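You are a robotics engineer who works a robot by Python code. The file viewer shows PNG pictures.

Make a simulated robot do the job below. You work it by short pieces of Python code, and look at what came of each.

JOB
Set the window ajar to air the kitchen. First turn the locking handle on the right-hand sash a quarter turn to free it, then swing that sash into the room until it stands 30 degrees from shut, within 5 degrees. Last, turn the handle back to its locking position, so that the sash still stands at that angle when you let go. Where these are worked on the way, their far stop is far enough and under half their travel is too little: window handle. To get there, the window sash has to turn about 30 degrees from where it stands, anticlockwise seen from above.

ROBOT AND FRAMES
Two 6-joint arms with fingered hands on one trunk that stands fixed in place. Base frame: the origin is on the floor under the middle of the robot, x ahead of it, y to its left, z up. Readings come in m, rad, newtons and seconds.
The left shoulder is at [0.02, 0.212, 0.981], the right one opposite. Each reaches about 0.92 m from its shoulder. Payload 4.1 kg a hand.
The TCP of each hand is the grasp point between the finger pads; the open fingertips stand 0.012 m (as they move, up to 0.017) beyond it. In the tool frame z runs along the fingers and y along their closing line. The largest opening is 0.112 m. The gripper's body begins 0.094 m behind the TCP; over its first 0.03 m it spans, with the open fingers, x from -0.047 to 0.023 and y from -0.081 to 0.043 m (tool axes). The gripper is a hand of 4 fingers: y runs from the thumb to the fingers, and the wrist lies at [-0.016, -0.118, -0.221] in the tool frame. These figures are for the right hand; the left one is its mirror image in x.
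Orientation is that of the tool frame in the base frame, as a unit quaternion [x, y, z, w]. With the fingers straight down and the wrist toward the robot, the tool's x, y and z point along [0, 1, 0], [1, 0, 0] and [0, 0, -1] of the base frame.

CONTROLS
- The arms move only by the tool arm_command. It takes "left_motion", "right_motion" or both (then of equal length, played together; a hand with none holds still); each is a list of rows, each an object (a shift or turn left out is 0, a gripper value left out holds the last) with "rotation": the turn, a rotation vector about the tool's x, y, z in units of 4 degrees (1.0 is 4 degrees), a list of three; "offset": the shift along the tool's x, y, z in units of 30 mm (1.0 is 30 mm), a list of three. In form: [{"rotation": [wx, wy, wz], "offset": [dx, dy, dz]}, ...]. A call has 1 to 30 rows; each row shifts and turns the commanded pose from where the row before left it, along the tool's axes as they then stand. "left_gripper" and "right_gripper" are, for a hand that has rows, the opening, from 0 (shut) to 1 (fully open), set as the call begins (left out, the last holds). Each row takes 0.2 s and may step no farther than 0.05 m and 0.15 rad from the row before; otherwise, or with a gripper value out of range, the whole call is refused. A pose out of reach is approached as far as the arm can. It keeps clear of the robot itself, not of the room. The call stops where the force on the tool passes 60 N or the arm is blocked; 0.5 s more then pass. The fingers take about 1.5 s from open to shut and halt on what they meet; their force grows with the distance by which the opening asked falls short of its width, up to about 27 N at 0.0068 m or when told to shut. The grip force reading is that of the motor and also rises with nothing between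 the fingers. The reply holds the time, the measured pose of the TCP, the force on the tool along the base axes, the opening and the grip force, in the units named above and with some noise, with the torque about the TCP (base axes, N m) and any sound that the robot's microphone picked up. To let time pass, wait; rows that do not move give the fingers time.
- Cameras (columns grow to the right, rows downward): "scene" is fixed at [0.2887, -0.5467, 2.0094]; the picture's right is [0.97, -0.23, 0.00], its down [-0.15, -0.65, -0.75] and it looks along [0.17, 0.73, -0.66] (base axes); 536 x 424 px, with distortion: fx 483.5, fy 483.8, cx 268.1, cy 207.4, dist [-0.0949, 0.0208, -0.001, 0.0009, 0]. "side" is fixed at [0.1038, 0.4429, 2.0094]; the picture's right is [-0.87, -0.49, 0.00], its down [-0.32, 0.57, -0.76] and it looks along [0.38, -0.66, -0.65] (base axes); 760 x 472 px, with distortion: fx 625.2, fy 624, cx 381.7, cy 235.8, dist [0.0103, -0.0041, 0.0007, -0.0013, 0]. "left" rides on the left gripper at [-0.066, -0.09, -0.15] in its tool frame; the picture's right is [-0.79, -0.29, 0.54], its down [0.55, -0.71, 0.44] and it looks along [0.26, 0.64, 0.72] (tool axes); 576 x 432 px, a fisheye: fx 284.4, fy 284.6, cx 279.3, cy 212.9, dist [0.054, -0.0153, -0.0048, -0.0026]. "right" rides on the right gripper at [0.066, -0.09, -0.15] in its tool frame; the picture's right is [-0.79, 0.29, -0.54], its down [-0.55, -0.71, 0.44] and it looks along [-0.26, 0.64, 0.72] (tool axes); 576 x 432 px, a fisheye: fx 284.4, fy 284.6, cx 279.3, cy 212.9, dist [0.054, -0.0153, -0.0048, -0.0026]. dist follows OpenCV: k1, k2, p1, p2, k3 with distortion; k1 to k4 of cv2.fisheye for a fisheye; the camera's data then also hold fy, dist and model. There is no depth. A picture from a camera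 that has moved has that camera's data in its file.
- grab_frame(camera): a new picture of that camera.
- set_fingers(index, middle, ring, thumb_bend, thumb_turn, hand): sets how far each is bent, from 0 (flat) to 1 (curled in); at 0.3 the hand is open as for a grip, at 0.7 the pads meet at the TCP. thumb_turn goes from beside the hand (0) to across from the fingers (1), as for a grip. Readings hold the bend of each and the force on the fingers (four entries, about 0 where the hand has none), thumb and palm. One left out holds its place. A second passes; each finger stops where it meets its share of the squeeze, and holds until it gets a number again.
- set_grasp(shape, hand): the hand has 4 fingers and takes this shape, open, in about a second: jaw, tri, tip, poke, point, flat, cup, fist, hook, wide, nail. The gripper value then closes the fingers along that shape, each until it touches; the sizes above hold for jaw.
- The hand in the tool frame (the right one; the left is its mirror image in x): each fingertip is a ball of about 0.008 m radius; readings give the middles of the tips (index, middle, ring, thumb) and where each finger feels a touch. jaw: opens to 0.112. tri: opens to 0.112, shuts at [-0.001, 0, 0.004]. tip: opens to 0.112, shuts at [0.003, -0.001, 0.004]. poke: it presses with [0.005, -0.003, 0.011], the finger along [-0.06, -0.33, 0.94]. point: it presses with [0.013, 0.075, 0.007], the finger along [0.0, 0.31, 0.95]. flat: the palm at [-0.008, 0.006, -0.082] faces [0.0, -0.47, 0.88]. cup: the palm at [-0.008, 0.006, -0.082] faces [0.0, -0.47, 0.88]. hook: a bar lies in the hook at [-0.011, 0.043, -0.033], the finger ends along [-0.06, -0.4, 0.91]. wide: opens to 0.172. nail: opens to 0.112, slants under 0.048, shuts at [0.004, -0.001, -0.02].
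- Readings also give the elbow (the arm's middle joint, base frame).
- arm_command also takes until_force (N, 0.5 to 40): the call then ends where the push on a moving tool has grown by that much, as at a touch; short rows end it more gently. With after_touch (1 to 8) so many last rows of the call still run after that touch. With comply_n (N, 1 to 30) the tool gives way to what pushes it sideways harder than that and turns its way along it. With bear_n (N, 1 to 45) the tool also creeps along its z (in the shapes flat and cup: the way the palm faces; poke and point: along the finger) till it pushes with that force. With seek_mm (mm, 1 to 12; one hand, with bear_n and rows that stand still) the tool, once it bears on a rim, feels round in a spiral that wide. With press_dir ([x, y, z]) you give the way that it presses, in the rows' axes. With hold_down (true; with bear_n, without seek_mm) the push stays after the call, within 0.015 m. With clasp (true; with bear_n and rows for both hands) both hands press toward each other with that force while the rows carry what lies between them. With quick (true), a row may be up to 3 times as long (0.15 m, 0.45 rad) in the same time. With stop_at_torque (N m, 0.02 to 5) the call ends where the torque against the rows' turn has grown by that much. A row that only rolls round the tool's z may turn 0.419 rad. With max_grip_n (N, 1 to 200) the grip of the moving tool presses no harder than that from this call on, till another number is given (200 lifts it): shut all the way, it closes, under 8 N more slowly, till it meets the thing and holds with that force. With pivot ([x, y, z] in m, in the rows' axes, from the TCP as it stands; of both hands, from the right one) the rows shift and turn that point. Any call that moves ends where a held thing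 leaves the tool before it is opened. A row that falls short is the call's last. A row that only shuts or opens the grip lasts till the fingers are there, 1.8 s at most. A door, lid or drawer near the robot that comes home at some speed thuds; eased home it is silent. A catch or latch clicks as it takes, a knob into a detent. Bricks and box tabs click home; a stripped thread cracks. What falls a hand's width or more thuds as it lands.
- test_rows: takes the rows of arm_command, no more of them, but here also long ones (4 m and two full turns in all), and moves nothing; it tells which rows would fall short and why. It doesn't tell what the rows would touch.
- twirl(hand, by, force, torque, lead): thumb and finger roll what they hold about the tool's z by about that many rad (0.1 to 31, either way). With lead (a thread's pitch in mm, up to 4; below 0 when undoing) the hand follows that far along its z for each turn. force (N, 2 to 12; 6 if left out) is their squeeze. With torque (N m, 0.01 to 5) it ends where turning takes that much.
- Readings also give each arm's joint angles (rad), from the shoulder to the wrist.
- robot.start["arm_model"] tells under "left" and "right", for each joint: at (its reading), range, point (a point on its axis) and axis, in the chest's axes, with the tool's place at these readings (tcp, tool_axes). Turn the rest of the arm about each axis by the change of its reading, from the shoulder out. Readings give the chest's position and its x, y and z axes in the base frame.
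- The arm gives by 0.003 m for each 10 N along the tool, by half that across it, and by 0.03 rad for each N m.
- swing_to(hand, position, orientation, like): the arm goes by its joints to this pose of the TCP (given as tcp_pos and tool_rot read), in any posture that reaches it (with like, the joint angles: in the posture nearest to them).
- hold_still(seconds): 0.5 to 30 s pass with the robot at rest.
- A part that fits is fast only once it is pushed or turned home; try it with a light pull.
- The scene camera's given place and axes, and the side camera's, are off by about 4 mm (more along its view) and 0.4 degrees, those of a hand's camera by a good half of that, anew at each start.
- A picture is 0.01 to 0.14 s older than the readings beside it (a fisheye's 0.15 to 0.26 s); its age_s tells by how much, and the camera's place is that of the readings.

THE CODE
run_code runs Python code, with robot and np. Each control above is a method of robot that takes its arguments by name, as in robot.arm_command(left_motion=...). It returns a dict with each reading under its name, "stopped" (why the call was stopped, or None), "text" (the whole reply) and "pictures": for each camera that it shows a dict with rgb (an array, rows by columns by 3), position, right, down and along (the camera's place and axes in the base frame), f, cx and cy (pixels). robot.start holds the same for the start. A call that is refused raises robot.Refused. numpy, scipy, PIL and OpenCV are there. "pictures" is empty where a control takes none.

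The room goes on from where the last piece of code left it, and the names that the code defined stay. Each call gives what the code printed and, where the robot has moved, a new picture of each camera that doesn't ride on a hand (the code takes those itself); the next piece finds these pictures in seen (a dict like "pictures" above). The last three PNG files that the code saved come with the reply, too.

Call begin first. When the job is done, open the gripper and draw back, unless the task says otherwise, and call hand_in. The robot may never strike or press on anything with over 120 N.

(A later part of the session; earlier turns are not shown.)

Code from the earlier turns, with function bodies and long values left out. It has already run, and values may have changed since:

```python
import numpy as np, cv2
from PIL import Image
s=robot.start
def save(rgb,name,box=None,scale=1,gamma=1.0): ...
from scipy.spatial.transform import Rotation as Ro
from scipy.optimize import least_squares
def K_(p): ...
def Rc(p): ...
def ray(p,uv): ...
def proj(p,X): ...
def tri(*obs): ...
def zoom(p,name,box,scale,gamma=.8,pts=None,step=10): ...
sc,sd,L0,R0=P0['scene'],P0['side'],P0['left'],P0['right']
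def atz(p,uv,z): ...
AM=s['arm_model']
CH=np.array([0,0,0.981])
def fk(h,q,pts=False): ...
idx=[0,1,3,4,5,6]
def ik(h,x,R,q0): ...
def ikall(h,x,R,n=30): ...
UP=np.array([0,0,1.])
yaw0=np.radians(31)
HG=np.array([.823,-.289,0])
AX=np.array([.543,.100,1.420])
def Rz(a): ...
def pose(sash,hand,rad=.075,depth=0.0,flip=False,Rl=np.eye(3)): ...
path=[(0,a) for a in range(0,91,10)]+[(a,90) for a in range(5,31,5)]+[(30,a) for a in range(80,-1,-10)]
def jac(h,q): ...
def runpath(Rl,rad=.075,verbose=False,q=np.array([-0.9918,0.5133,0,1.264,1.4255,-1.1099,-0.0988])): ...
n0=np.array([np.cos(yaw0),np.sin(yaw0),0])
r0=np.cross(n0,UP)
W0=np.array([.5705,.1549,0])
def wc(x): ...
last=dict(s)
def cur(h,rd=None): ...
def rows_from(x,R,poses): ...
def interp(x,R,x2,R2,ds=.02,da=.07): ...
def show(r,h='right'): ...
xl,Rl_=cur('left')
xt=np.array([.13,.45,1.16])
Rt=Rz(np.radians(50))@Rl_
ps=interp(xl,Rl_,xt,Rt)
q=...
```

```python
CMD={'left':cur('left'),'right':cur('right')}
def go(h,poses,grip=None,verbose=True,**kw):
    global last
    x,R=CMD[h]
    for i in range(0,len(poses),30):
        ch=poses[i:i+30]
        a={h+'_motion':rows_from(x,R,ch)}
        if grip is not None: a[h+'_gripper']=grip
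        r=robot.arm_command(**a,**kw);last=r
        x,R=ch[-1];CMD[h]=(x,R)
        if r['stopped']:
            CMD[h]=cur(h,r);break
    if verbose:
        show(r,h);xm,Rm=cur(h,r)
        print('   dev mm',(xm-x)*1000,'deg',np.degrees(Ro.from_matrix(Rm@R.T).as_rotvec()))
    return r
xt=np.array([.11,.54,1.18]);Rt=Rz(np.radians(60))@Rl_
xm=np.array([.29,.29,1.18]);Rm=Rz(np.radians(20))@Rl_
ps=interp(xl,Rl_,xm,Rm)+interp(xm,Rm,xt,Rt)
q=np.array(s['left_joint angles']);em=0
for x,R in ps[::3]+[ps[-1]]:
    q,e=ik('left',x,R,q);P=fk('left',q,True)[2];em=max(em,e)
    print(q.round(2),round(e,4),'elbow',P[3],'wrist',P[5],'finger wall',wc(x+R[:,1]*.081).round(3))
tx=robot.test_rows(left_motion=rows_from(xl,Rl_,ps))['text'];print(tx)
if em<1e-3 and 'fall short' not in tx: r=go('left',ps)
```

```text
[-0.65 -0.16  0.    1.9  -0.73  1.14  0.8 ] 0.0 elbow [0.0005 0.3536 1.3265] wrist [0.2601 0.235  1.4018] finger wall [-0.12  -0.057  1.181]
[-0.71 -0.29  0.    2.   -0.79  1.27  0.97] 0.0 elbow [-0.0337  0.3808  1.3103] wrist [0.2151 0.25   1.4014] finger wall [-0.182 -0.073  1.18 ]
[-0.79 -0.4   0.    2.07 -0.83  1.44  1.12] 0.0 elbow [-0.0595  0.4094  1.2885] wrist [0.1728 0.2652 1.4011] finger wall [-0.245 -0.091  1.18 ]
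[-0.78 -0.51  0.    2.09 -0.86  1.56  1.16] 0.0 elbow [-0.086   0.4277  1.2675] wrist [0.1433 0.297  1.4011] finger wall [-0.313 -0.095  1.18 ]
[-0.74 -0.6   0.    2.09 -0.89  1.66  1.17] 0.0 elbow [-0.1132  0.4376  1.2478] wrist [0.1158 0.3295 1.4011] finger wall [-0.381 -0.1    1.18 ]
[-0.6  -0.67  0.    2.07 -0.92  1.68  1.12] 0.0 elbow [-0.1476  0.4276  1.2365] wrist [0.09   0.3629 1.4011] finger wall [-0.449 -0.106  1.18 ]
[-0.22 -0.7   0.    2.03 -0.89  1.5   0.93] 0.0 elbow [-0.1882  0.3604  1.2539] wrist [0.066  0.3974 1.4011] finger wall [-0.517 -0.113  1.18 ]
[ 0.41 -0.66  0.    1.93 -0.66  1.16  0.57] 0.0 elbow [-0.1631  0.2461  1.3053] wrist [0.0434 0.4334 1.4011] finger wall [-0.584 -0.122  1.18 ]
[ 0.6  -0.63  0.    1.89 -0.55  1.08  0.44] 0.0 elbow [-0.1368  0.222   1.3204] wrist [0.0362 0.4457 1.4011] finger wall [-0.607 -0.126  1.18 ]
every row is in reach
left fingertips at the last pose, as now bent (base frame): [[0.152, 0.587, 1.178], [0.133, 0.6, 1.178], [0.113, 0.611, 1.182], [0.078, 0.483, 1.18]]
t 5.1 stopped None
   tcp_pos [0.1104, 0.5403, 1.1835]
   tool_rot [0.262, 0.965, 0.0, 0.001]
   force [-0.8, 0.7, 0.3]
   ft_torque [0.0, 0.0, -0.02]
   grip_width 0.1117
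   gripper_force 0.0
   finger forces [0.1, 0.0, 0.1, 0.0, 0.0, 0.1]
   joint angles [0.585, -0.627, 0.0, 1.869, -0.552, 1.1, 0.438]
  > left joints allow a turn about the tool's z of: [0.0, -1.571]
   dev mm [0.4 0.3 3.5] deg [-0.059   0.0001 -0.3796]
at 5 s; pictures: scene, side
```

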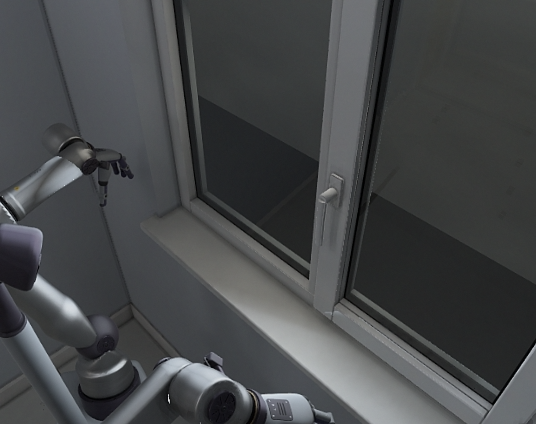

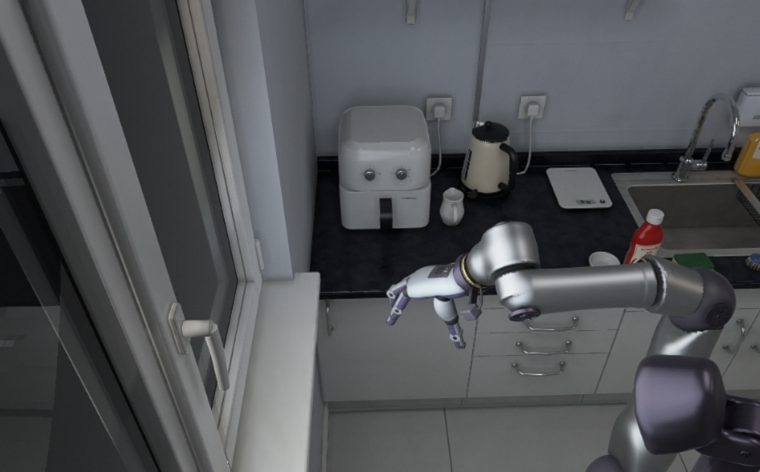

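```python
LEAN=Ro.from_euler('XY',[-10,10],degrees=True).as_matrix()
xp,Rp=pose(0,0,depth=-.11,Rl=LEAN)
qp,e=ik('right',xp,Rp,[-0.9918,0.5133,0,1.264,1.4255,-1.1099,-0.0988]);print(qp,e,xp)
q0=np.array(last['right_joint angles'])
box=np.array([[a,b,c] for a in(-.052,.026) for b in(-.073,.081) for c in(-.142,.012)])
for t in np.linspace(0,1,11):
    x,R,P=fk('right',q0+(qp-q0)*t,True)
    print(round(t,1),x,'wall',wc(x+box@R.T)[:,1].max().round(3),'wrist',P[5],'elbow',P[3])
```

```text
[-1.1558  0.3888  0.      1.6139  1.2828 -1.4967  0.226 ] 6.686874988228091e-13 [0.4487 0.0433 1.345 ]
0.0 [ 0.3944 -0.2119  1.1835] wall -0.257 wrist [ 0.2759 -0.2284  1.4047] elbow [ 0.0147 -0.3438  1.3309]
0.1 [ 0.4111 -0.1107  1.1969] wall -0.188 wrist [ 0.2869 -0.2045  1.3943] elbow [ 0.0294 -0.3328  1.3348]
0.2 [ 0.4164 -0.0201  1.2297] wall -0.139 wrist [ 0.2943 -0.1777  1.3829] elbow [ 0.0429 -0.32    1.3383]
0.3 [0.417  0.0516 1.2761] wall -0.105 wrist [ 0.2978 -0.1485  1.3707] elbow [ 0.0549 -0.3057  1.3413]
0.4 [0.419  0.1004 1.3276] wall -0.076 wrist [ 0.2971 -0.1174  1.3581] elbow [ 0.0654 -0.29    1.3439]
0.5 [0.4259 0.1259 1.3746] wall -0.06 wrist [ 0.292  -0.085   1.3455] elbow [ 0.0742 -0.2729  1.346 ]
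0.6 [0.4381 0.1308 1.4083] wall -0.053 wrist [ 0.2826 -0.0518  1.3331] elbow [ 0.0812 -0.2548  1.3474]
0.7 [0.4526 0.1199 1.4225] wall -0.056 wrist [ 0.2689 -0.0186  1.3212] elbow [ 0.0864 -0.2358  1.3483]
0.8 [0.4637 0.0986 1.4147] wall -0.072 wrist [0.2512 0.0142 1.31  ] elbow [ 0.0897 -0.216   1.3484]
0.9 [0.4644 0.0718 1.3869] wall -0.104 wrist [0.23   0.046  1.2997] elbow [ 0.0911 -0.1957  1.3478]
1.0 [0.4487 0.0433 1.345 ] wall -0.129 wrist [0.2055 0.0766 1.2903] elbow [ 0.0905 -0.1751  1.3464]
at 5 s; pictures: none, as the robot has not moved
```

```python
for xi,yw in [((.42,-.12,1.35),0),((.42,-.15,1.35),-15),((.40,-.10,1.35),-10),((.45,-.2,1.35),-15)]:
    xi=np.array(xi);Ri=Rz(np.radians(yw))@Rp
    qi,e=ik('right',xi,Ri,qp)
    w=[];dl=[]
    for t in np.linspace(0,1,21):
        x,R,P=fk('right',q0+(qi-q0)*t,True);w.append(wc(x+box@R.T)[:,1].max())
        u=(xi-cur('right')[0]);u/=np.linalg.norm(u);dl.append(np.linalg.norm(np.cross(x-xi,u)))
    print(xi,yw,qi.round(2),round(e,4),'wall',max(w).round(3),'off line',max(dl).round(3),'wrist',P[5])
    q=qi;o=[]
    for x,R in interp(xi,Ri,xp,Rp):
        q,e=ik('right',x,R,q);o.append((round(e,3),round(np.linalg.svd(jac('right',q))[1][-1],3)))
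    print('   ',max(a for a,b in o),min(b for a,b in o),q.round(2))
```

```text
[ 0.42 -0.12  1.35] 0 [-1.04 -0.05  0.    1.98  1.24 -1.37  0.19] 0.0 wall -0.13 off line 0.157 wrist [ 0.1768 -0.0868  1.2953]
    0.0 0.12 [-1.16  0.39  0.    1.61  1.28 -1.5   0.23]
[ 0.42 -0.15  1.35] -15 [-1.04  0.06  0.    1.9   1.26 -1.64  0.18] 0.0 wall -0.113 off line 0.187 wrist [ 0.1937 -0.055   1.2953]
    0.0 0.127 [-1.16  0.39  0.    1.61  1.28 -1.5   0.23]
[ 0.4  -0.1   1.35] -10 [-1.15  0.1   0.    1.89  1.3  -1.66  0.19] 0.0 wall -0.111 off line 0.147 wrist [ 0.1663 -0.0251  1.2953]
    0.0 0.127 [-1.16  0.39  0.    1.61  1.28 -1.5   0.23]
[ 0.45 -0.2   1.35] -15 [-0.87 -0.01  0.    1.92  1.2  -1.48  0.18] 0.0 wall -0.119 off line 0.217 wrist [ 0.2237 -0.105   1.2953]
    0.0 0.127 [-1.16  0.39  0.    1.61  1.28 -1.5   0.23]
at 5 s; pictures: none, as the robot has not moved
```

```python
xi=np.array([.42,-.12,1.35]);qi,e=ik('right',xi,Rp,qp)
r=robot.swing_to(hand='right',position=xi.tolist(),orientation=Ro.from_matrix(Rp).as_quat().tolist(),like=qi.tolist());last=r;show(r)
CMD['right']=(xi,Rp)
views=[]
if not r['stopped'] and np.abs(np.array(r['right_joint angles'])-qi).max()<.15:
    robot.hold_still(seconds=.5)
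    v=robot.grab_frame(camera='right')['pictures']['right'];views.append(v)
    r=go('right',interp(xi,Rp,xp,Rp,ds=.015))
    robot.hold_still(seconds=.5)
    v=robot.grab_frame(camera='right')['pictures']['right'];views.append(v)
    zoom(views[0],'a.png',(0,0,576,432),2,step=40);zoom(views[1],'b.png',(0,0,576,432),2,step=40,pts=[AX,AX-.122*UP])
```

```text
Traceback (most recent call last):
  File "code11", line 3, in <module>
    r=robot.swing_to(hand='right',position=xi.tolist(),orientation=Ro.from_matrix(Rp).as_quat().tolist(),like=qi.tolist());last=r;show(r)
Refused: it found no way there; nothing moved
at 5 s; pictures: scene, side
```

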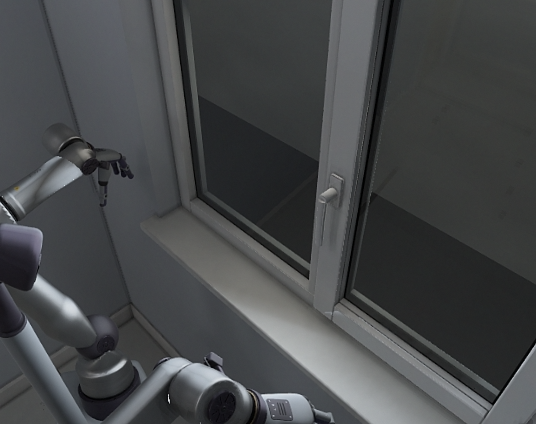

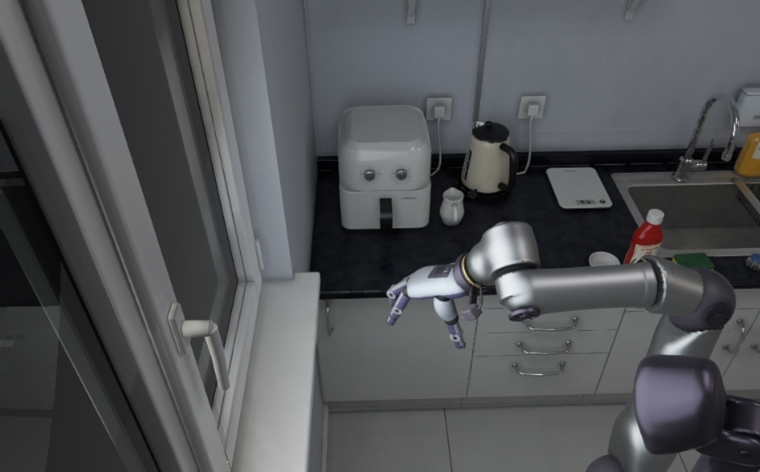

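```python
print('head',tri((seen['scene'],(15,255)),(seen['side'],(680,405))))
x,R=CMD['right']=cur('right')
def tst(xt,Rt,name=''):
    x,R=CMD['right']
    t=robot.test_rows(right_motion=rows_from(x,R,[(xt,Rt)]))['text'];print(name,t.split('\n')[0])
tst(xi,Rp,'xi');tst(xp,Rp,'pre')
tst(*pose(0,0,Rl=LEAN),'grasp');tst(*pose(0,90,Rl=LEAN),'0,90');tst(*pose(30,90,Rl=LEAN),'30,90');tst(*pose(30,0,Rl=LEAN),'30,0');tst(*pose(30,0,depth=-.05,Rl=LEAN),'30,0 back')
```

```text
head (array([ 0.0313, -0.0004,  1.4971]), [0.0029, 0.0029])
xi right hand would fall short: row 1 (row 1: joint 6 at its end (1 is at the shoulder); short by 0.055 m and 0.593 rad; another posture of the arm reaches the last pose)
pre right hand would fall short: row 1 (row 1: joint 6 at its end (1 is at the shoulder); short by 0.102 m and 0.681 rad; another posture of the arm reaches the last pose)
grasp right hand would fall short: row 1 (row 1: joint 6 at its end (1 is at the shoulder); short by 0.136 m and 0.716 rad; another posture of the arm reaches the last pose)
0,90 right hand would fall short: row 1 (row 1: the arm can't take that pose from this posture; short by 0.216 m and 1.012 rad; another posture of the arm reaches the last pose)
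30,90 every row is in reach
30,0 right hand would fall short: row 1 (row 1: joint 6 at its end (1 is at the shoulder); short by 0.059 m and 0.524 rad; another posture of the arm reaches the last pose)
30,0 back right hand would fall short: row 1 (row 1: the arm can't take that pose from this posture; short by 0.052 m and 0.506 rad; another posture of the arm reaches the last pose)
at 5 s; pictures: scene, side
```

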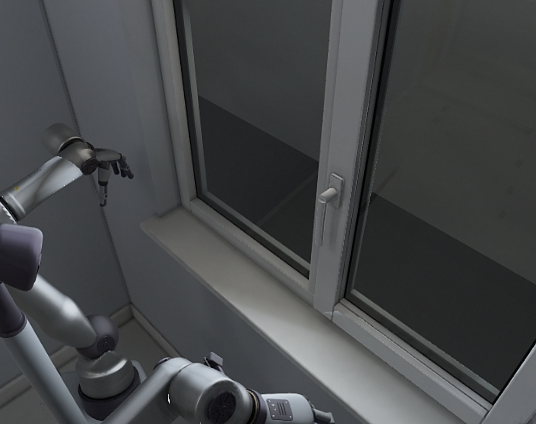

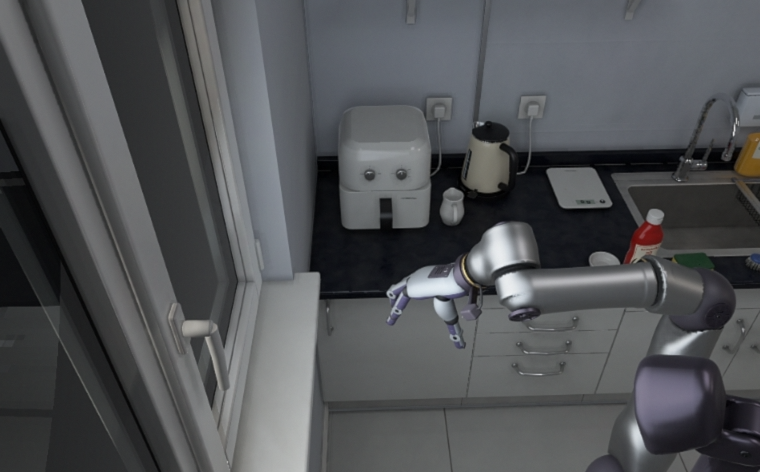

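```python
q0=np.array(last['right_joint angles'])
for qi in ([-.635,-.113,0,1.85,-.7,-.7,.5],[-.635,-.113,0,1.85,0,-.8,.4],[-.75,-.113,0,1.85,.5,-.9,.3],[-.8,-.1,0,1.8,.9,-1.0,.2]):
    qi=np.array(qi);xi,Ri,P=fk('right',qi,True)
    w=[];dl=[];zz=[]
    for t in np.linspace(0,1,21):
        x,R,P=fk('right',q0+(qi-q0)*t,True);w.append(wc(x+box@R.T)[:,1].max());zz.append(x[2])
        u=(xi-cur('right')[0]);u/=np.linalg.norm(u);dl.append(np.linalg.norm(np.cross(x-xi,u)))
    print(qi,xi,'z',Ri[:,2],'wall',max(w).round(3),'off line',max(dl).round(3),min(zz))
    q=qi;o=[]
    for x,R in interp(xi,Ri,xp,Rp):
        q,e=ik('right',x,R,q);o.append((round(e,3),round(np.linalg.svd(jac('right',q))[1][-1],3),wc(x+box@R.T)[:,1].max()))
    print('   ',max(a for a,b,c in o),min(b for a,b,c in o),max(c for a,b,c in o),q.round(2))
```

```text
[-0.635 -0.113  0.     1.85  -0.7   -0.7    0.5  ] [ 0.3837 -0.0369  1.5274] z [0.5685 0.8223 0.0264] wall -0.141 off line 0.092 1.1835201796617323
    0.0 0.063 -0.1286407020340594 [-1.16  0.39  0.    1.61  1.28 -1.5   0.23]
[-0.635 -0.113  0.     1.85   0.    -0.8    0.4  ] [ 0.437  -0.1277  1.5296] z [0.6433 0.7097 0.2871] wall -0.139 off line 0.12 1.1835201796617323
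    0.0 0.075 -0.128640697984343 [-1.16  0.39  0.    1.61  1.28 -1.5   0.23]
[-0.75  -0.113  0.     1.85   0.5   -0.9    0.3  ] [ 0.4466 -0.1459  1.5029] z [0.7033 0.596  0.3875] wall -0.138 off line 0.151 1.1835201796617323
    0.0 0.086 -0.1286406933632911 [-1.16  0.39  0.    1.61  1.28 -1.5   0.23]
[-0.8 -0.1  0.   1.8  0.9 -1.   0.2] [ 0.4611 -0.1689  1.4648] z [0.8144 0.4492 0.3675] wall -0.136 off line 0.174 1.1835201796617323
    0.0 0.096 -0.1286406897686306 [-1.16  0.39  0.    1.61  1.28 -1.5   0.23]
at 5 s; pictures: none, as the robot has not moved
```

```python
for qi in ([-.635,-.113,0,1.85,0,-.8,.4],[-.635,-.113,0,1.85,-.7,-.7,.5]):
    xi,Ri=fk('right',qi)
    try:
        r=robot.swing_to(hand='right',position=xi.tolist(),orientation=Ro.from_matrix(Ri).as_quat().tolist(),like=list(qi));last=r;show(r)
        CMD['right']=(xi,Ri);break
    except robot.Refused as ex: print(qi,ex)
x,R=CMD['right']
print(robot.test_rows(right_motion=rows_from(x,R,interp(x,R,xp,Rp)))['text'])
```

```text
t 8.1 stopped None
   tcp_pos [0.4363, -0.1279, 1.5295]
   tool_rot [0.356, 0.479, 0.799, 0.072]
   force [0.0, -0.3, -0.4]
   ft_torque [0.0, -0.01, 0.0]
   grip_width 0.1116
   gripper_force 0.2
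   finger forces [0.0, 0.0, 0.0, 0.0, 0.0, 0.0]
   joint angles [-0.632, -0.113, 0.0, 1.85, -0.012, -0.799, 0.412]
every row is in reach
right fingertips at the last pose, as now bent (base frame): [[0.473, -0.015, 1.358], [0.477, -0.014, 1.335], [0.477, -0.014, 1.312], [0.428, 0.104, 1.345]]
at 8 s; pictures: scene, side
```

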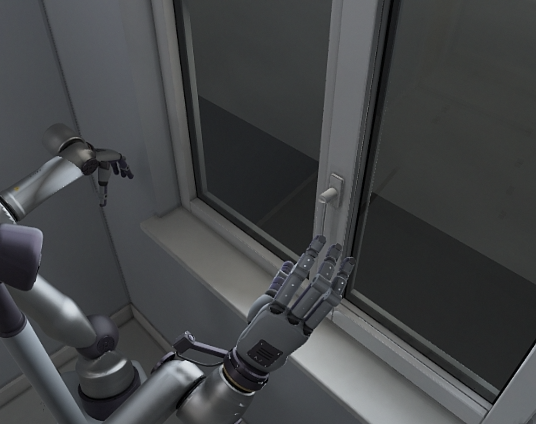

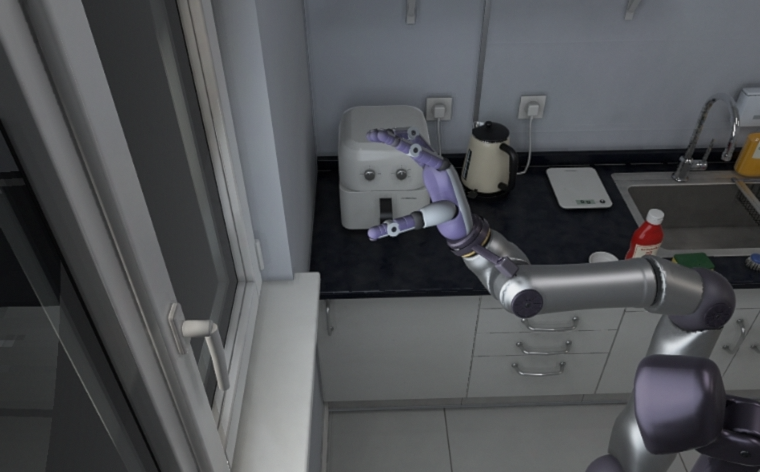

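```python
views=[]
def look():
    global last
    last=robot.hold_still(seconds=.5)
    return robot.grab_frame(camera='right')['pictures']['right']
views.append(look())
x,R=CMD['right']
r=go('right',interp(x,R,xp,Rp,ds=.015))
views.append(look())
zoom(views[0],'a.png',(0,0,576,432),2,step=40,pts=[AX,AX-.122*UP]);zoom(views[1],'b.png',(0,0,576,432),2,step=40,pts=[AX,AX-.122*UP])
```

```text
t 12.5 stopped None
   tcp_pos [0.4482, 0.0431, 1.3458]
   tool_rot [0.631, 0.118, 0.754, -0.14]
   force [0.6, -0.1, -0.1]
   ft_torque [-0.01, 0.0, -0.03]
   grip_width 0.1116
   gripper_force 0.1
   finger forces [0.0, 0.0, 0.0, 0.1, 0.0, 0.0]
   joint angles [-1.159, 0.387, 0.0, 1.611, 1.281, -1.496, 0.222]
  > right joints allow a turn about the tool's z of: [2.094, -3.491]
   dev mm [-0.5116 -0.2458  0.8   ] deg [-0.0185 -0.1535  0.0981]
at 13 s; pictures: scene, side, a.png, b.png
```

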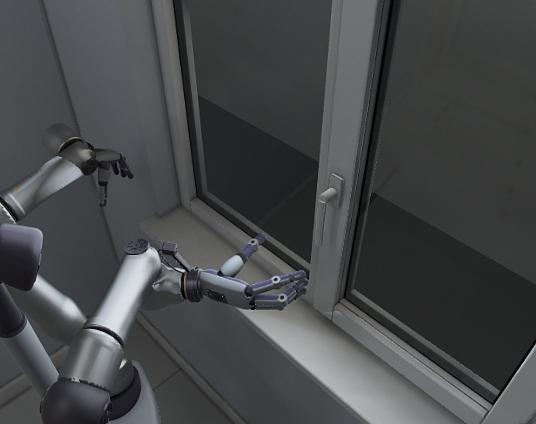

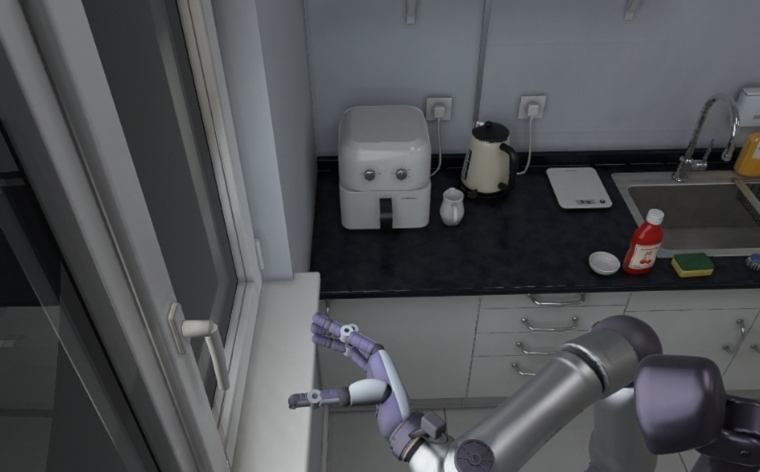

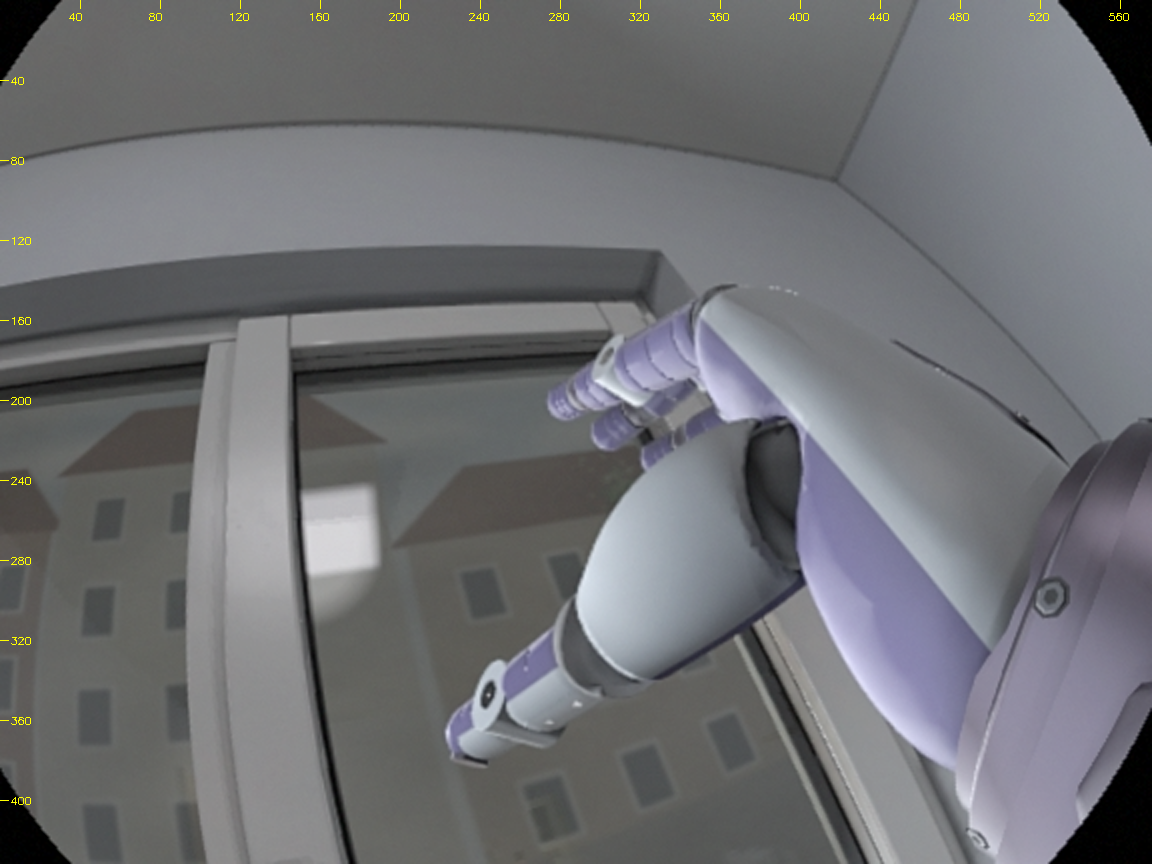

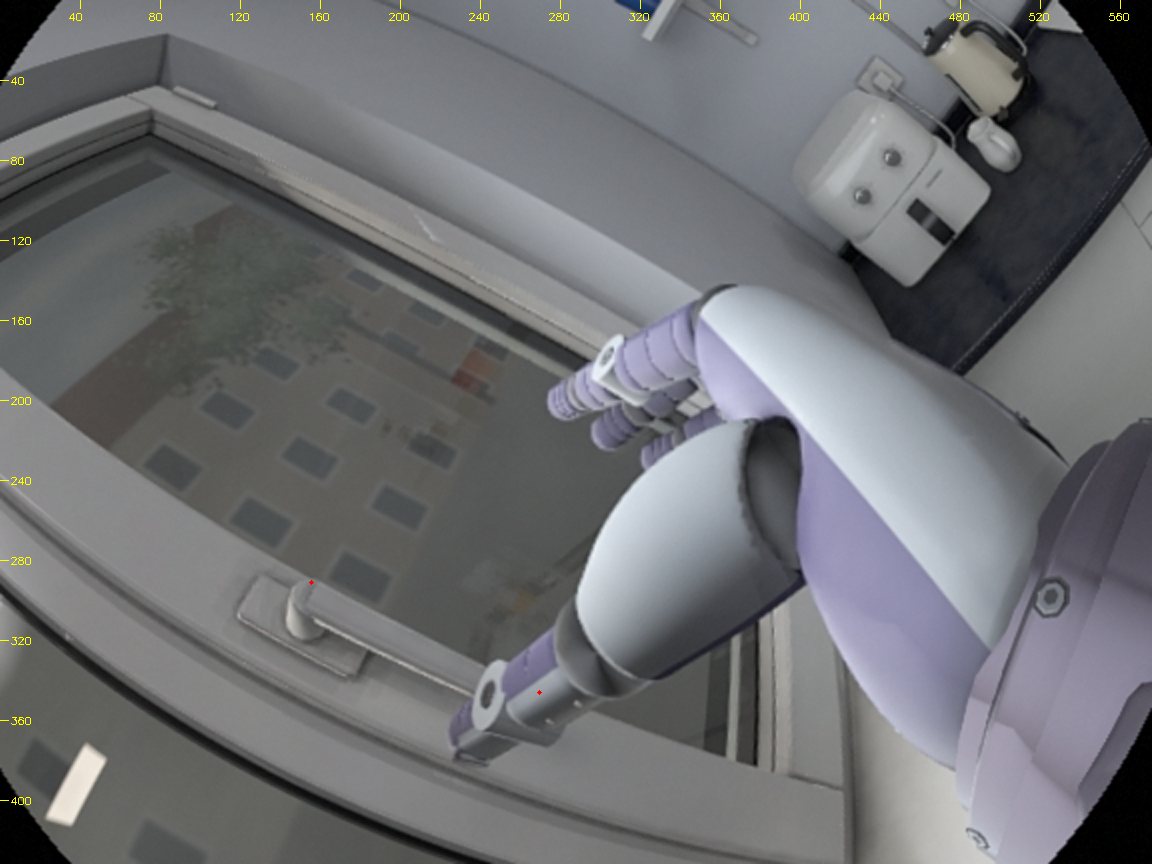

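```python
x,R=CMD['right']
x2=xp+.16*r0+.02*n0+.03*UP;R2=Rz(np.radians(25))@Rp
ps=interp(x,R,x2,R2,ds=.015);print(robot.test_rows(right_motion=rows_from(x,R,ps))['text'])
r=go('right',ps,verbose=False);views.append(look());print(last['right_joint angles'])
x3=xp+.03*n0-.05*UP+.02*r0
r=go('right',interp(x2,R2,x3,Rp,ds=.015),verbose=False);views.append(look());print(last['right_joint angles'])
def zat(v,X,name,hw=80,hh=55,scale=7,pts=None):
    u,w=proj(v,X)[0].round().astype(int);H,W=v['rgb'].shape[:2]
    u=int(np.clip(u,hw,W-hw));w=int(np.clip(w,hh,H-hh))
    return zoom(v,name,(u-hw,w-hh,u+hw,w+hh),scale,pts=pts)
for v,nm in zip(views[1:],'abc'): zat(v,AX-.04*UP+.02*n0,nm+'.png',hw=90,hh=60)
```

```text
every row is in reach
right fingertips at the last pose, as now bent (base frame): [[0.595, -0.125, 1.387], [0.599, -0.123, 1.364], [0.599, -0.123, 1.341], [0.504, -0.037, 1.375]]
[-0.616, 0.077, 0.0, 1.681, 1.028, -0.503, 0.328]
[-1.07, 0.459, 0.0, 1.684, 1.225, -1.464, 0.382]
at 19 s; pictures: scene, side, a.png, b.png, c.png
```

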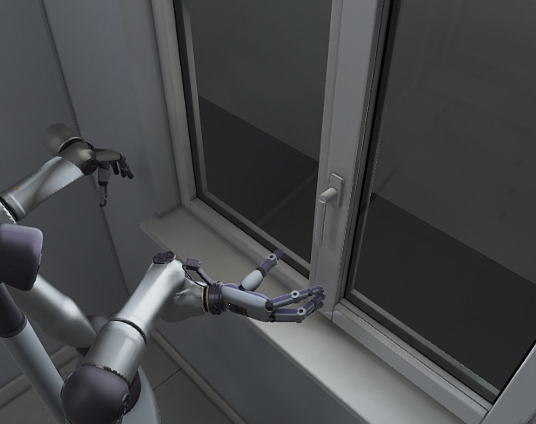

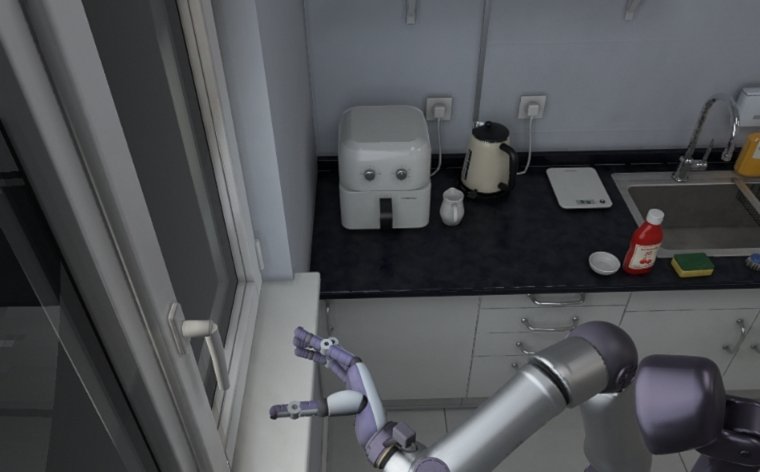

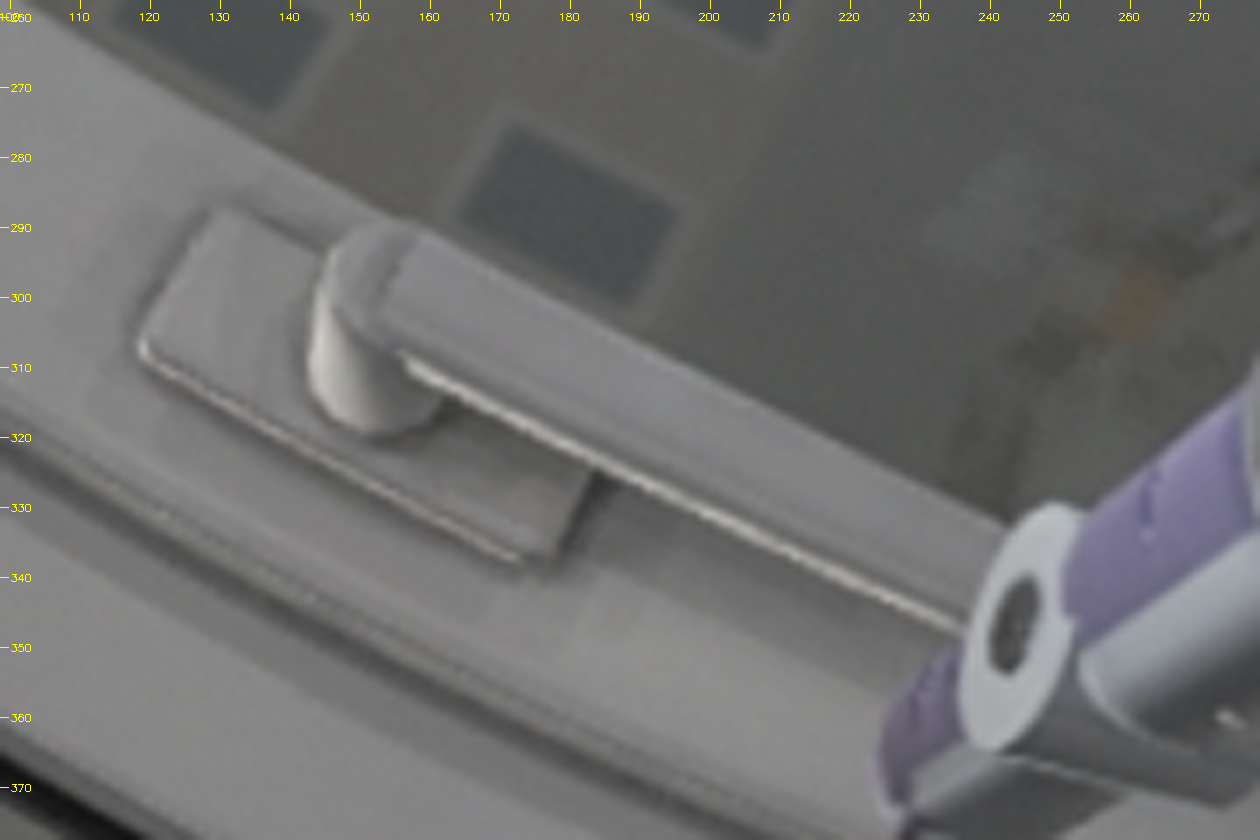

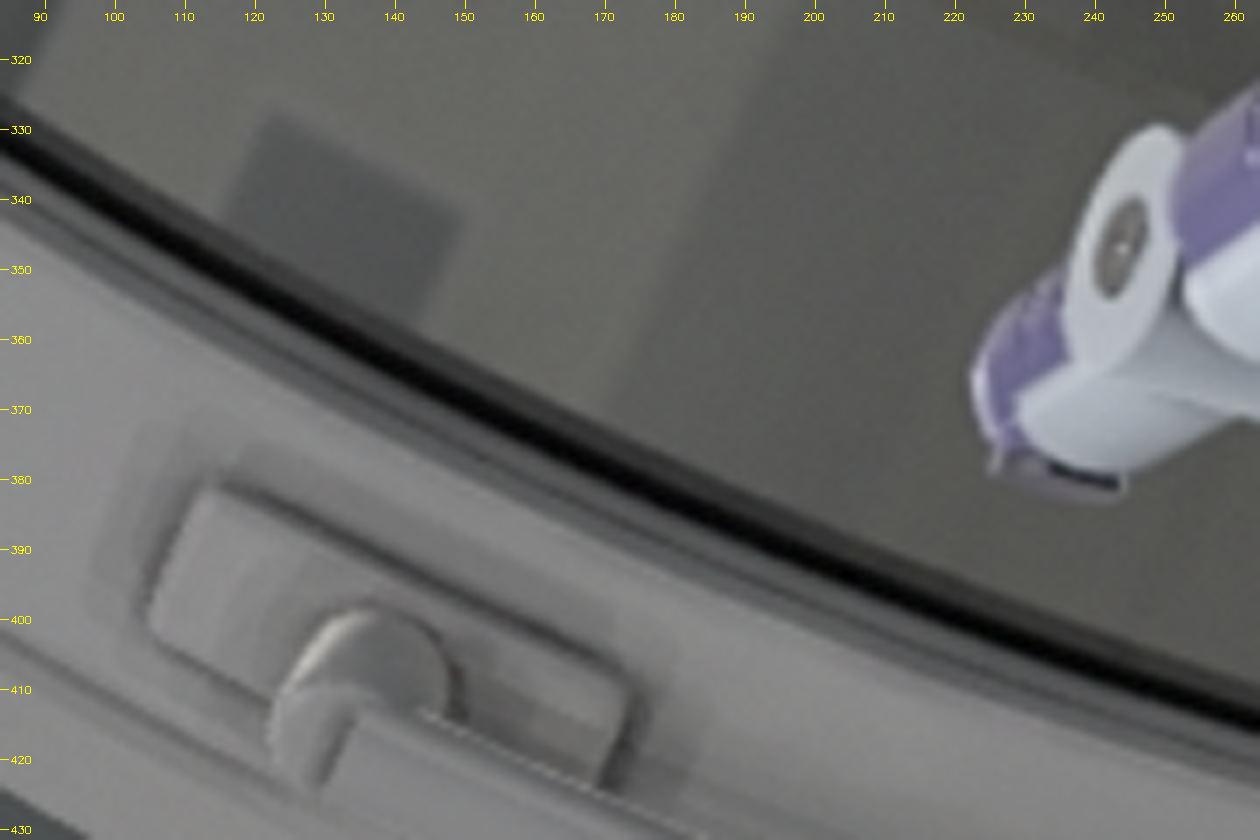

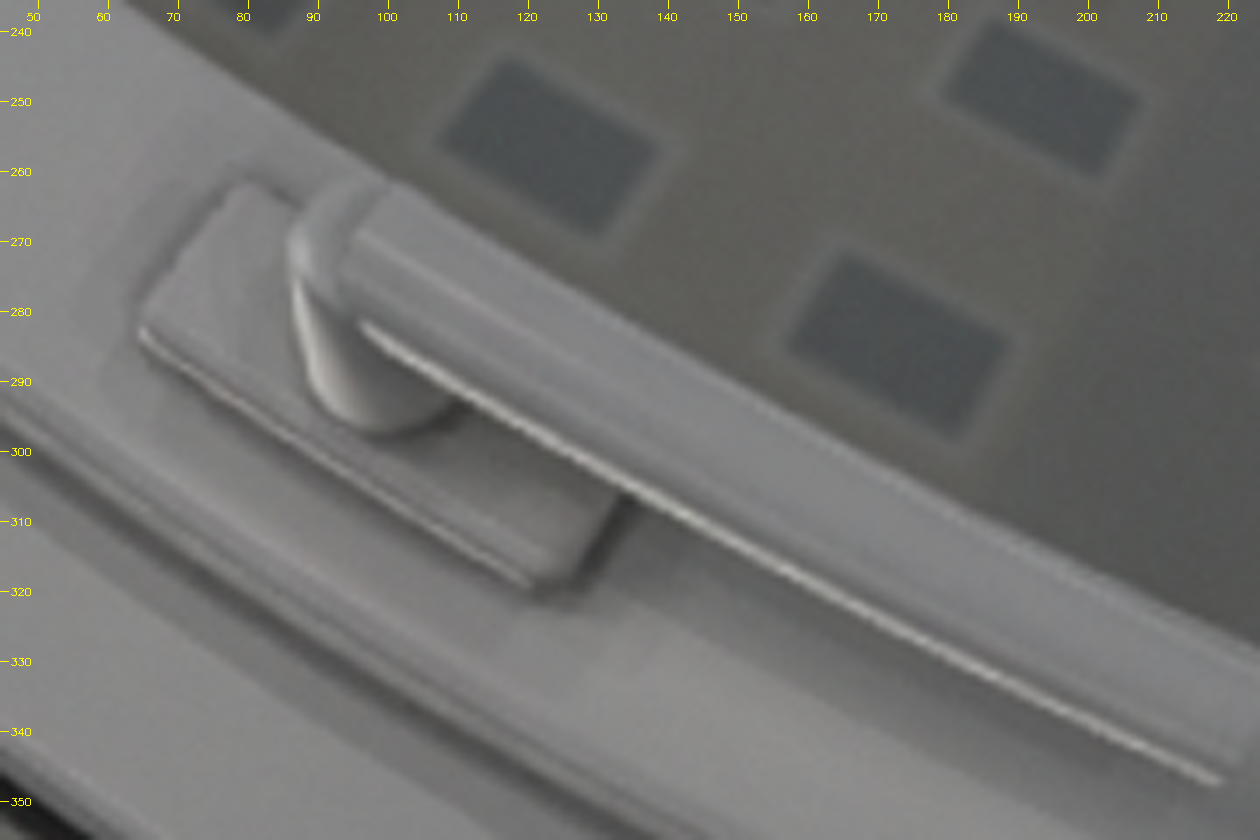

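```python
v1,v2,v3=views[1:4]
for nm,obs in {
 'neck end':[(v1,(154,298.5)),(v2,(132.5,418.5)),(v3,(97,271))],
 'neck base':[(v1,(152.7,311)),(v2,(137.5,409)),(v3,(99.5,288))],
 'plate TR':[(v1,(129.5,286)),(v2,(113.5,380)),(v3,(79,260))],
 'plate TL':[(v1,(118.5,306)),(v2,(104,401)),(v3,(64.5,281))],
 'lever top':[(v1,(155,297)),(v2,(131.5,419)),(v3,(97,269))]}.items():
    X,e=tri(*obs);print(nm,X,wc(X),e)
X,e=tri((v1,(154,298.5)),(v2,(132.5,418.5)),(v3,(97,271)),(sd,(210.5,327)),(sc,(322,198.5)));print(X,wc(X),e)
x,R=cur('right');tips=x+np.array(last['right_fingertips'])@R.T
a=zat(seen['side'],x,None,hw=50,hh=60,scale=6,pts=tips);b=zat(seen['scene'],x,None,hw=50,hh=60,scale=6,pts=tips)
Image.fromarray(np.hstack([a,b])).save('a.png')
zoom(v3,'b.png',(0,0,576,432),2,step=40,pts=tips)
zoom(v2,'c.png',(0,0,576,432),2,step=40)
```

```text
neck end [0.5466 0.1074 1.4179] [ 0.0284 -0.0449  1.4179] [0.0003, 0.0008, 0.001]
neck base [0.5724 0.1235 1.4171] [ 0.0279 -0.0145  1.4171] [0.0005, 0.0015, 0.001]
plate TR [0.5844 0.1137 1.4528] [ 0.0425 -0.0093  1.4528] [0.0004, 0.0002, 0.0006]
plate TL [0.5708 0.1366 1.4516] [ 0.0158 -0.0092  1.4516] [0.0006, 0.0018, 0.0012]
lever top [0.5443 0.1055 1.418 ] [ 0.0288 -0.0479  1.418 ] [0.0004, 0.0013, 0.001]
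[0.5448 0.1045 1.4181] [ 0.03   -0.048   1.4181] [0.0029, 0.0008, 0.0028, 0.0053, 0.0029]
at 19 s; pictures: a.png, b.png, c.png
```

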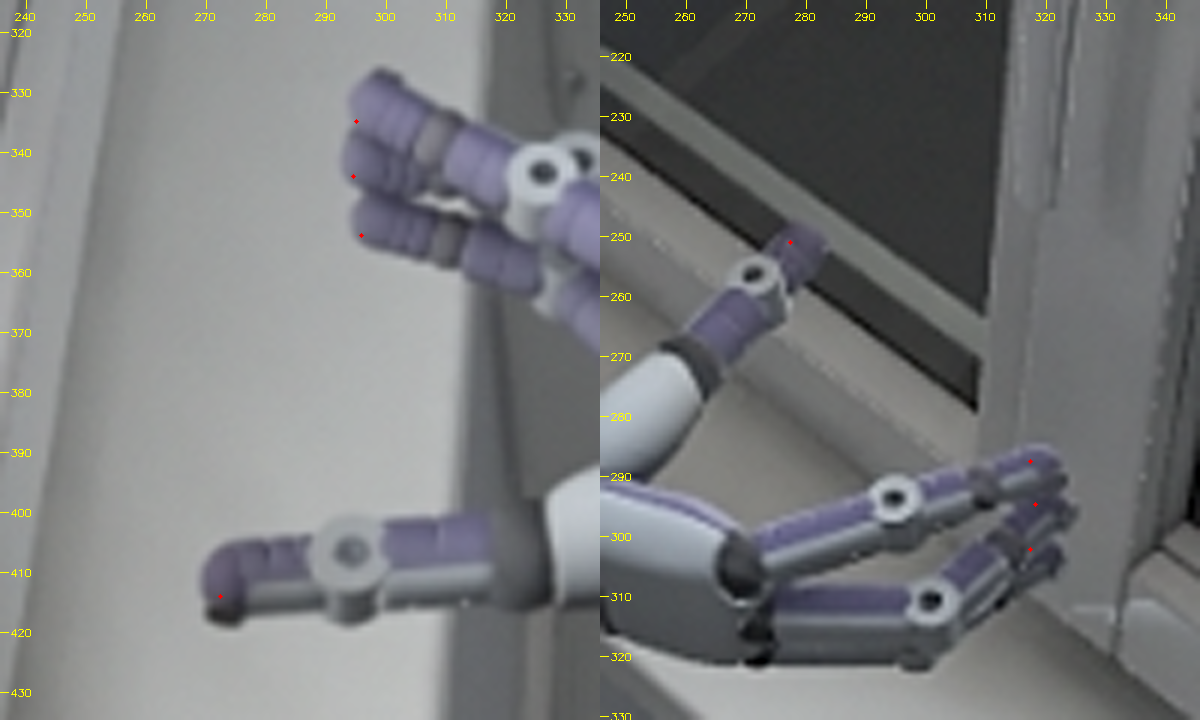

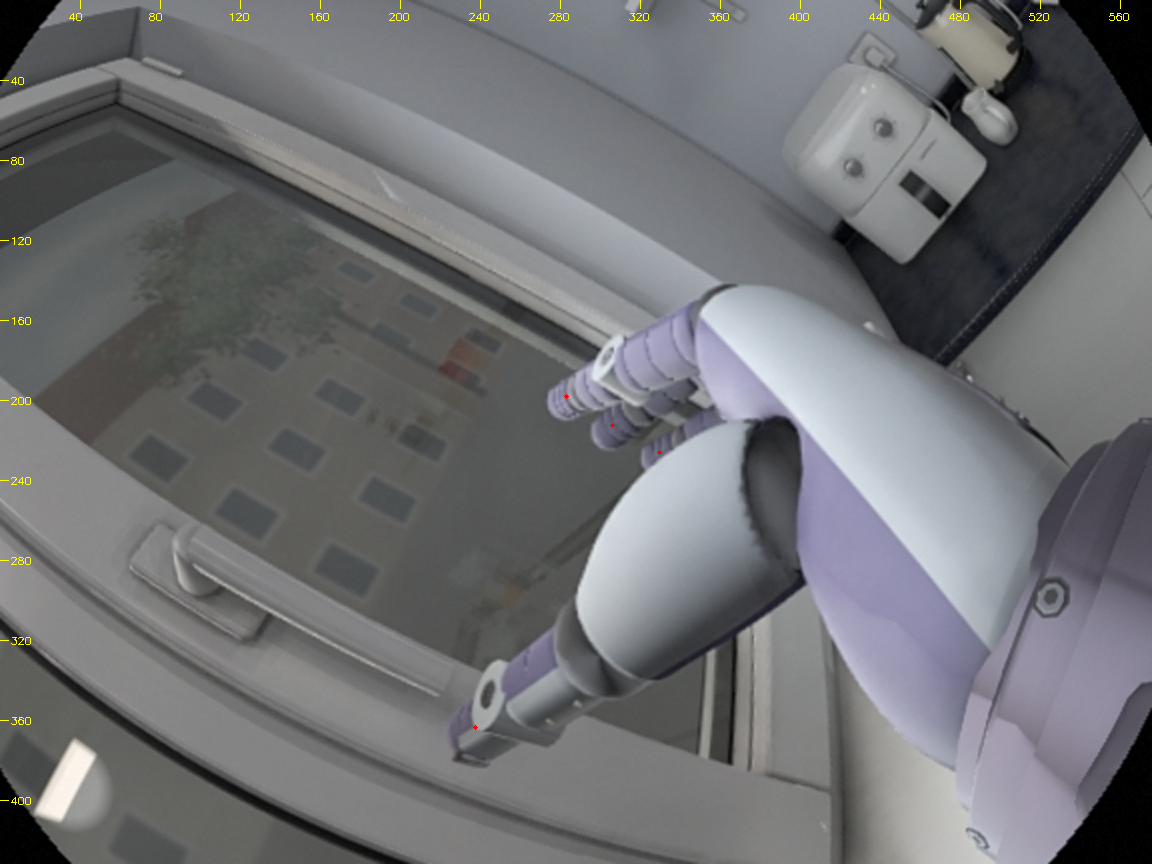

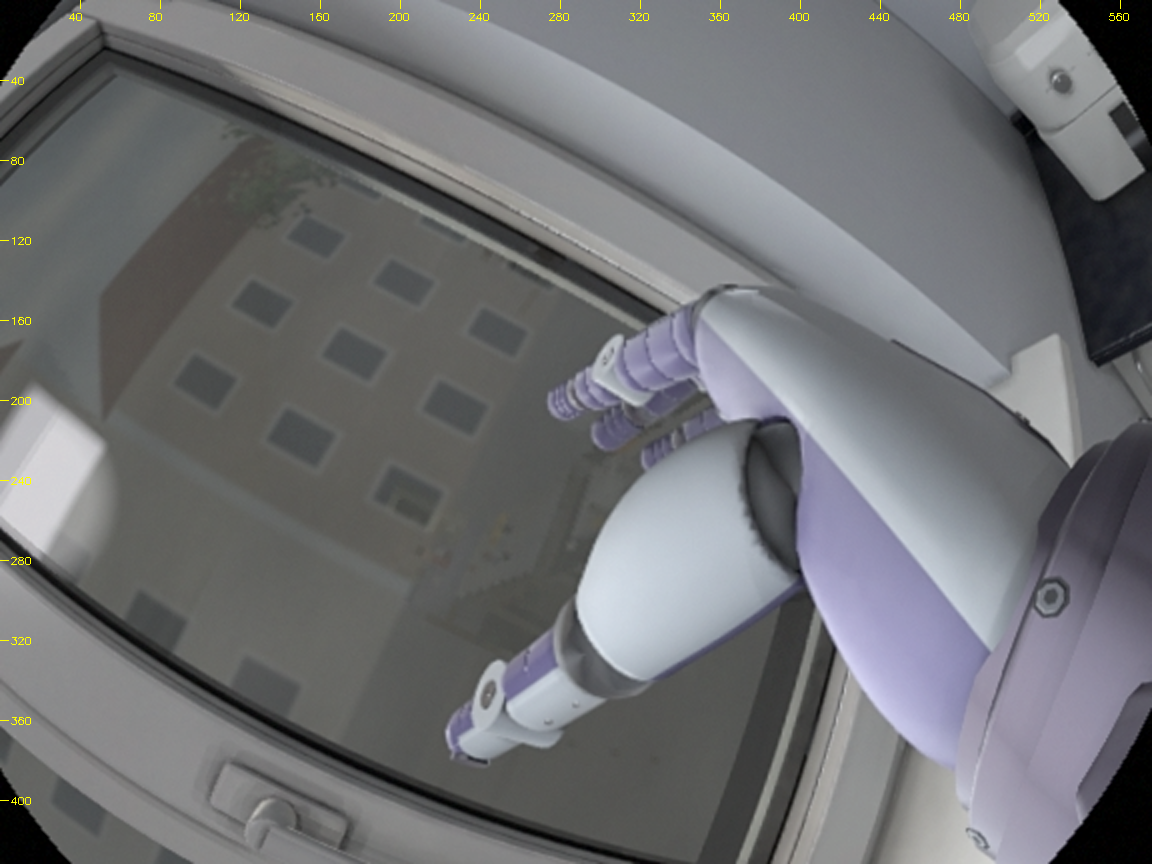

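```python
AX=W0+.029*r0-.049*n0+1.419*UP;print(AX)
RAD=.07;DEP=.010
x,R=CMD['right']
xa,Ra=pose(0,0,rad=RAD,depth=-.05,Rl=LEAN)
r=go('right',interp(x,R,xa,Ra,ds=.01)+[(xa,Ra)]*3,grip=.55)
print(r['right_fingertips'])
xg,Rg=pose(0,0,rad=RAD,depth=DEP,Rl=LEAN)
r=go('right',interp(xa,Ra,xg,Rg,ds=.005),until_force=4)
v=look();views.append(v)
x,R=cur('right');tips=x+np.array(last['right_fingertips'])@R.T;print(wc(tips))
zoom(v,'a.png',(100,120,440,400),3.5,step=20)
v=robot.grab_frame(camera='side')['pictures']['side'];a=zat(v,x,None,hw=60,hh=60,scale=5)
v=robot.grab_frame(camera='scene')['pictures']['scene'];b=zat(v,x,None,hw=60,hh=60,scale=5)
Image.fromarray(np.hstack([a,b])).save('b.png')
```

```text
[0.5434 0.1048 1.419 ]
t 21.2 stopped None
   tcp_pos [0.5016, 0.0793, 1.3478]
   tool_rot [0.633, 0.12, 0.752, -0.142]
   force [0.6, 0.3, 0.1]
   ft_torque [-0.03, -0.03, -0.02]
   grip_width 0.0611
   gripper_force 0.0
   finger forces [0.0, 0.0, 0.0, 0.1, 0.0, 0.0]
   joint angles [-1.086, 0.529, 0.0, 1.398, 1.262, -1.407, 0.169]
  > right joints allow a turn about the tool's z of: [1.92, -3.491]
   dev mm [ 1.0235  0.2466 -1.2   ] deg [-0.1051  0.1587  0.4205]
[[0.0103, 0.0388, 0.0047], [-0.0112, 0.0372, 0.0044], [-0.0318, 0.0387, -0.0003], [-0.0001, -0.0394, 0.003]]
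t 24.0 stopped None
   tcp_pos [0.5512, 0.1092, 1.3483]
   tool_rot [0.633, 0.119, 0.752, -0.141]
   force [0.1, -0.3, -0.5]
   ft_torque [-0.01, -0.01, 0.01]
   grip_width 0.0613
   gripper_force 0.1
   finger forces [0.0, 0.0, 0.0, 0.0, 0.0, 0.1]
   joint angles [-1.028, 0.672, 0.0, 1.164, 1.258, -1.328, 0.099]
  > right joints allow a turn about the tool's z of: [1.92, -3.491]
   dev mm [-0.8066 -0.7557 -0.7   ] deg [-0.0912  0.1614  0.2619]
[[ 0.0677 -0.0437  1.3592]
 [ 0.0667 -0.0401  1.3379]
 [ 0.068  -0.0415  1.3168]
 [-0.0093 -0.0306  1.3486]]
at 24 s; pictures: scene, side, a.png, b.png
```

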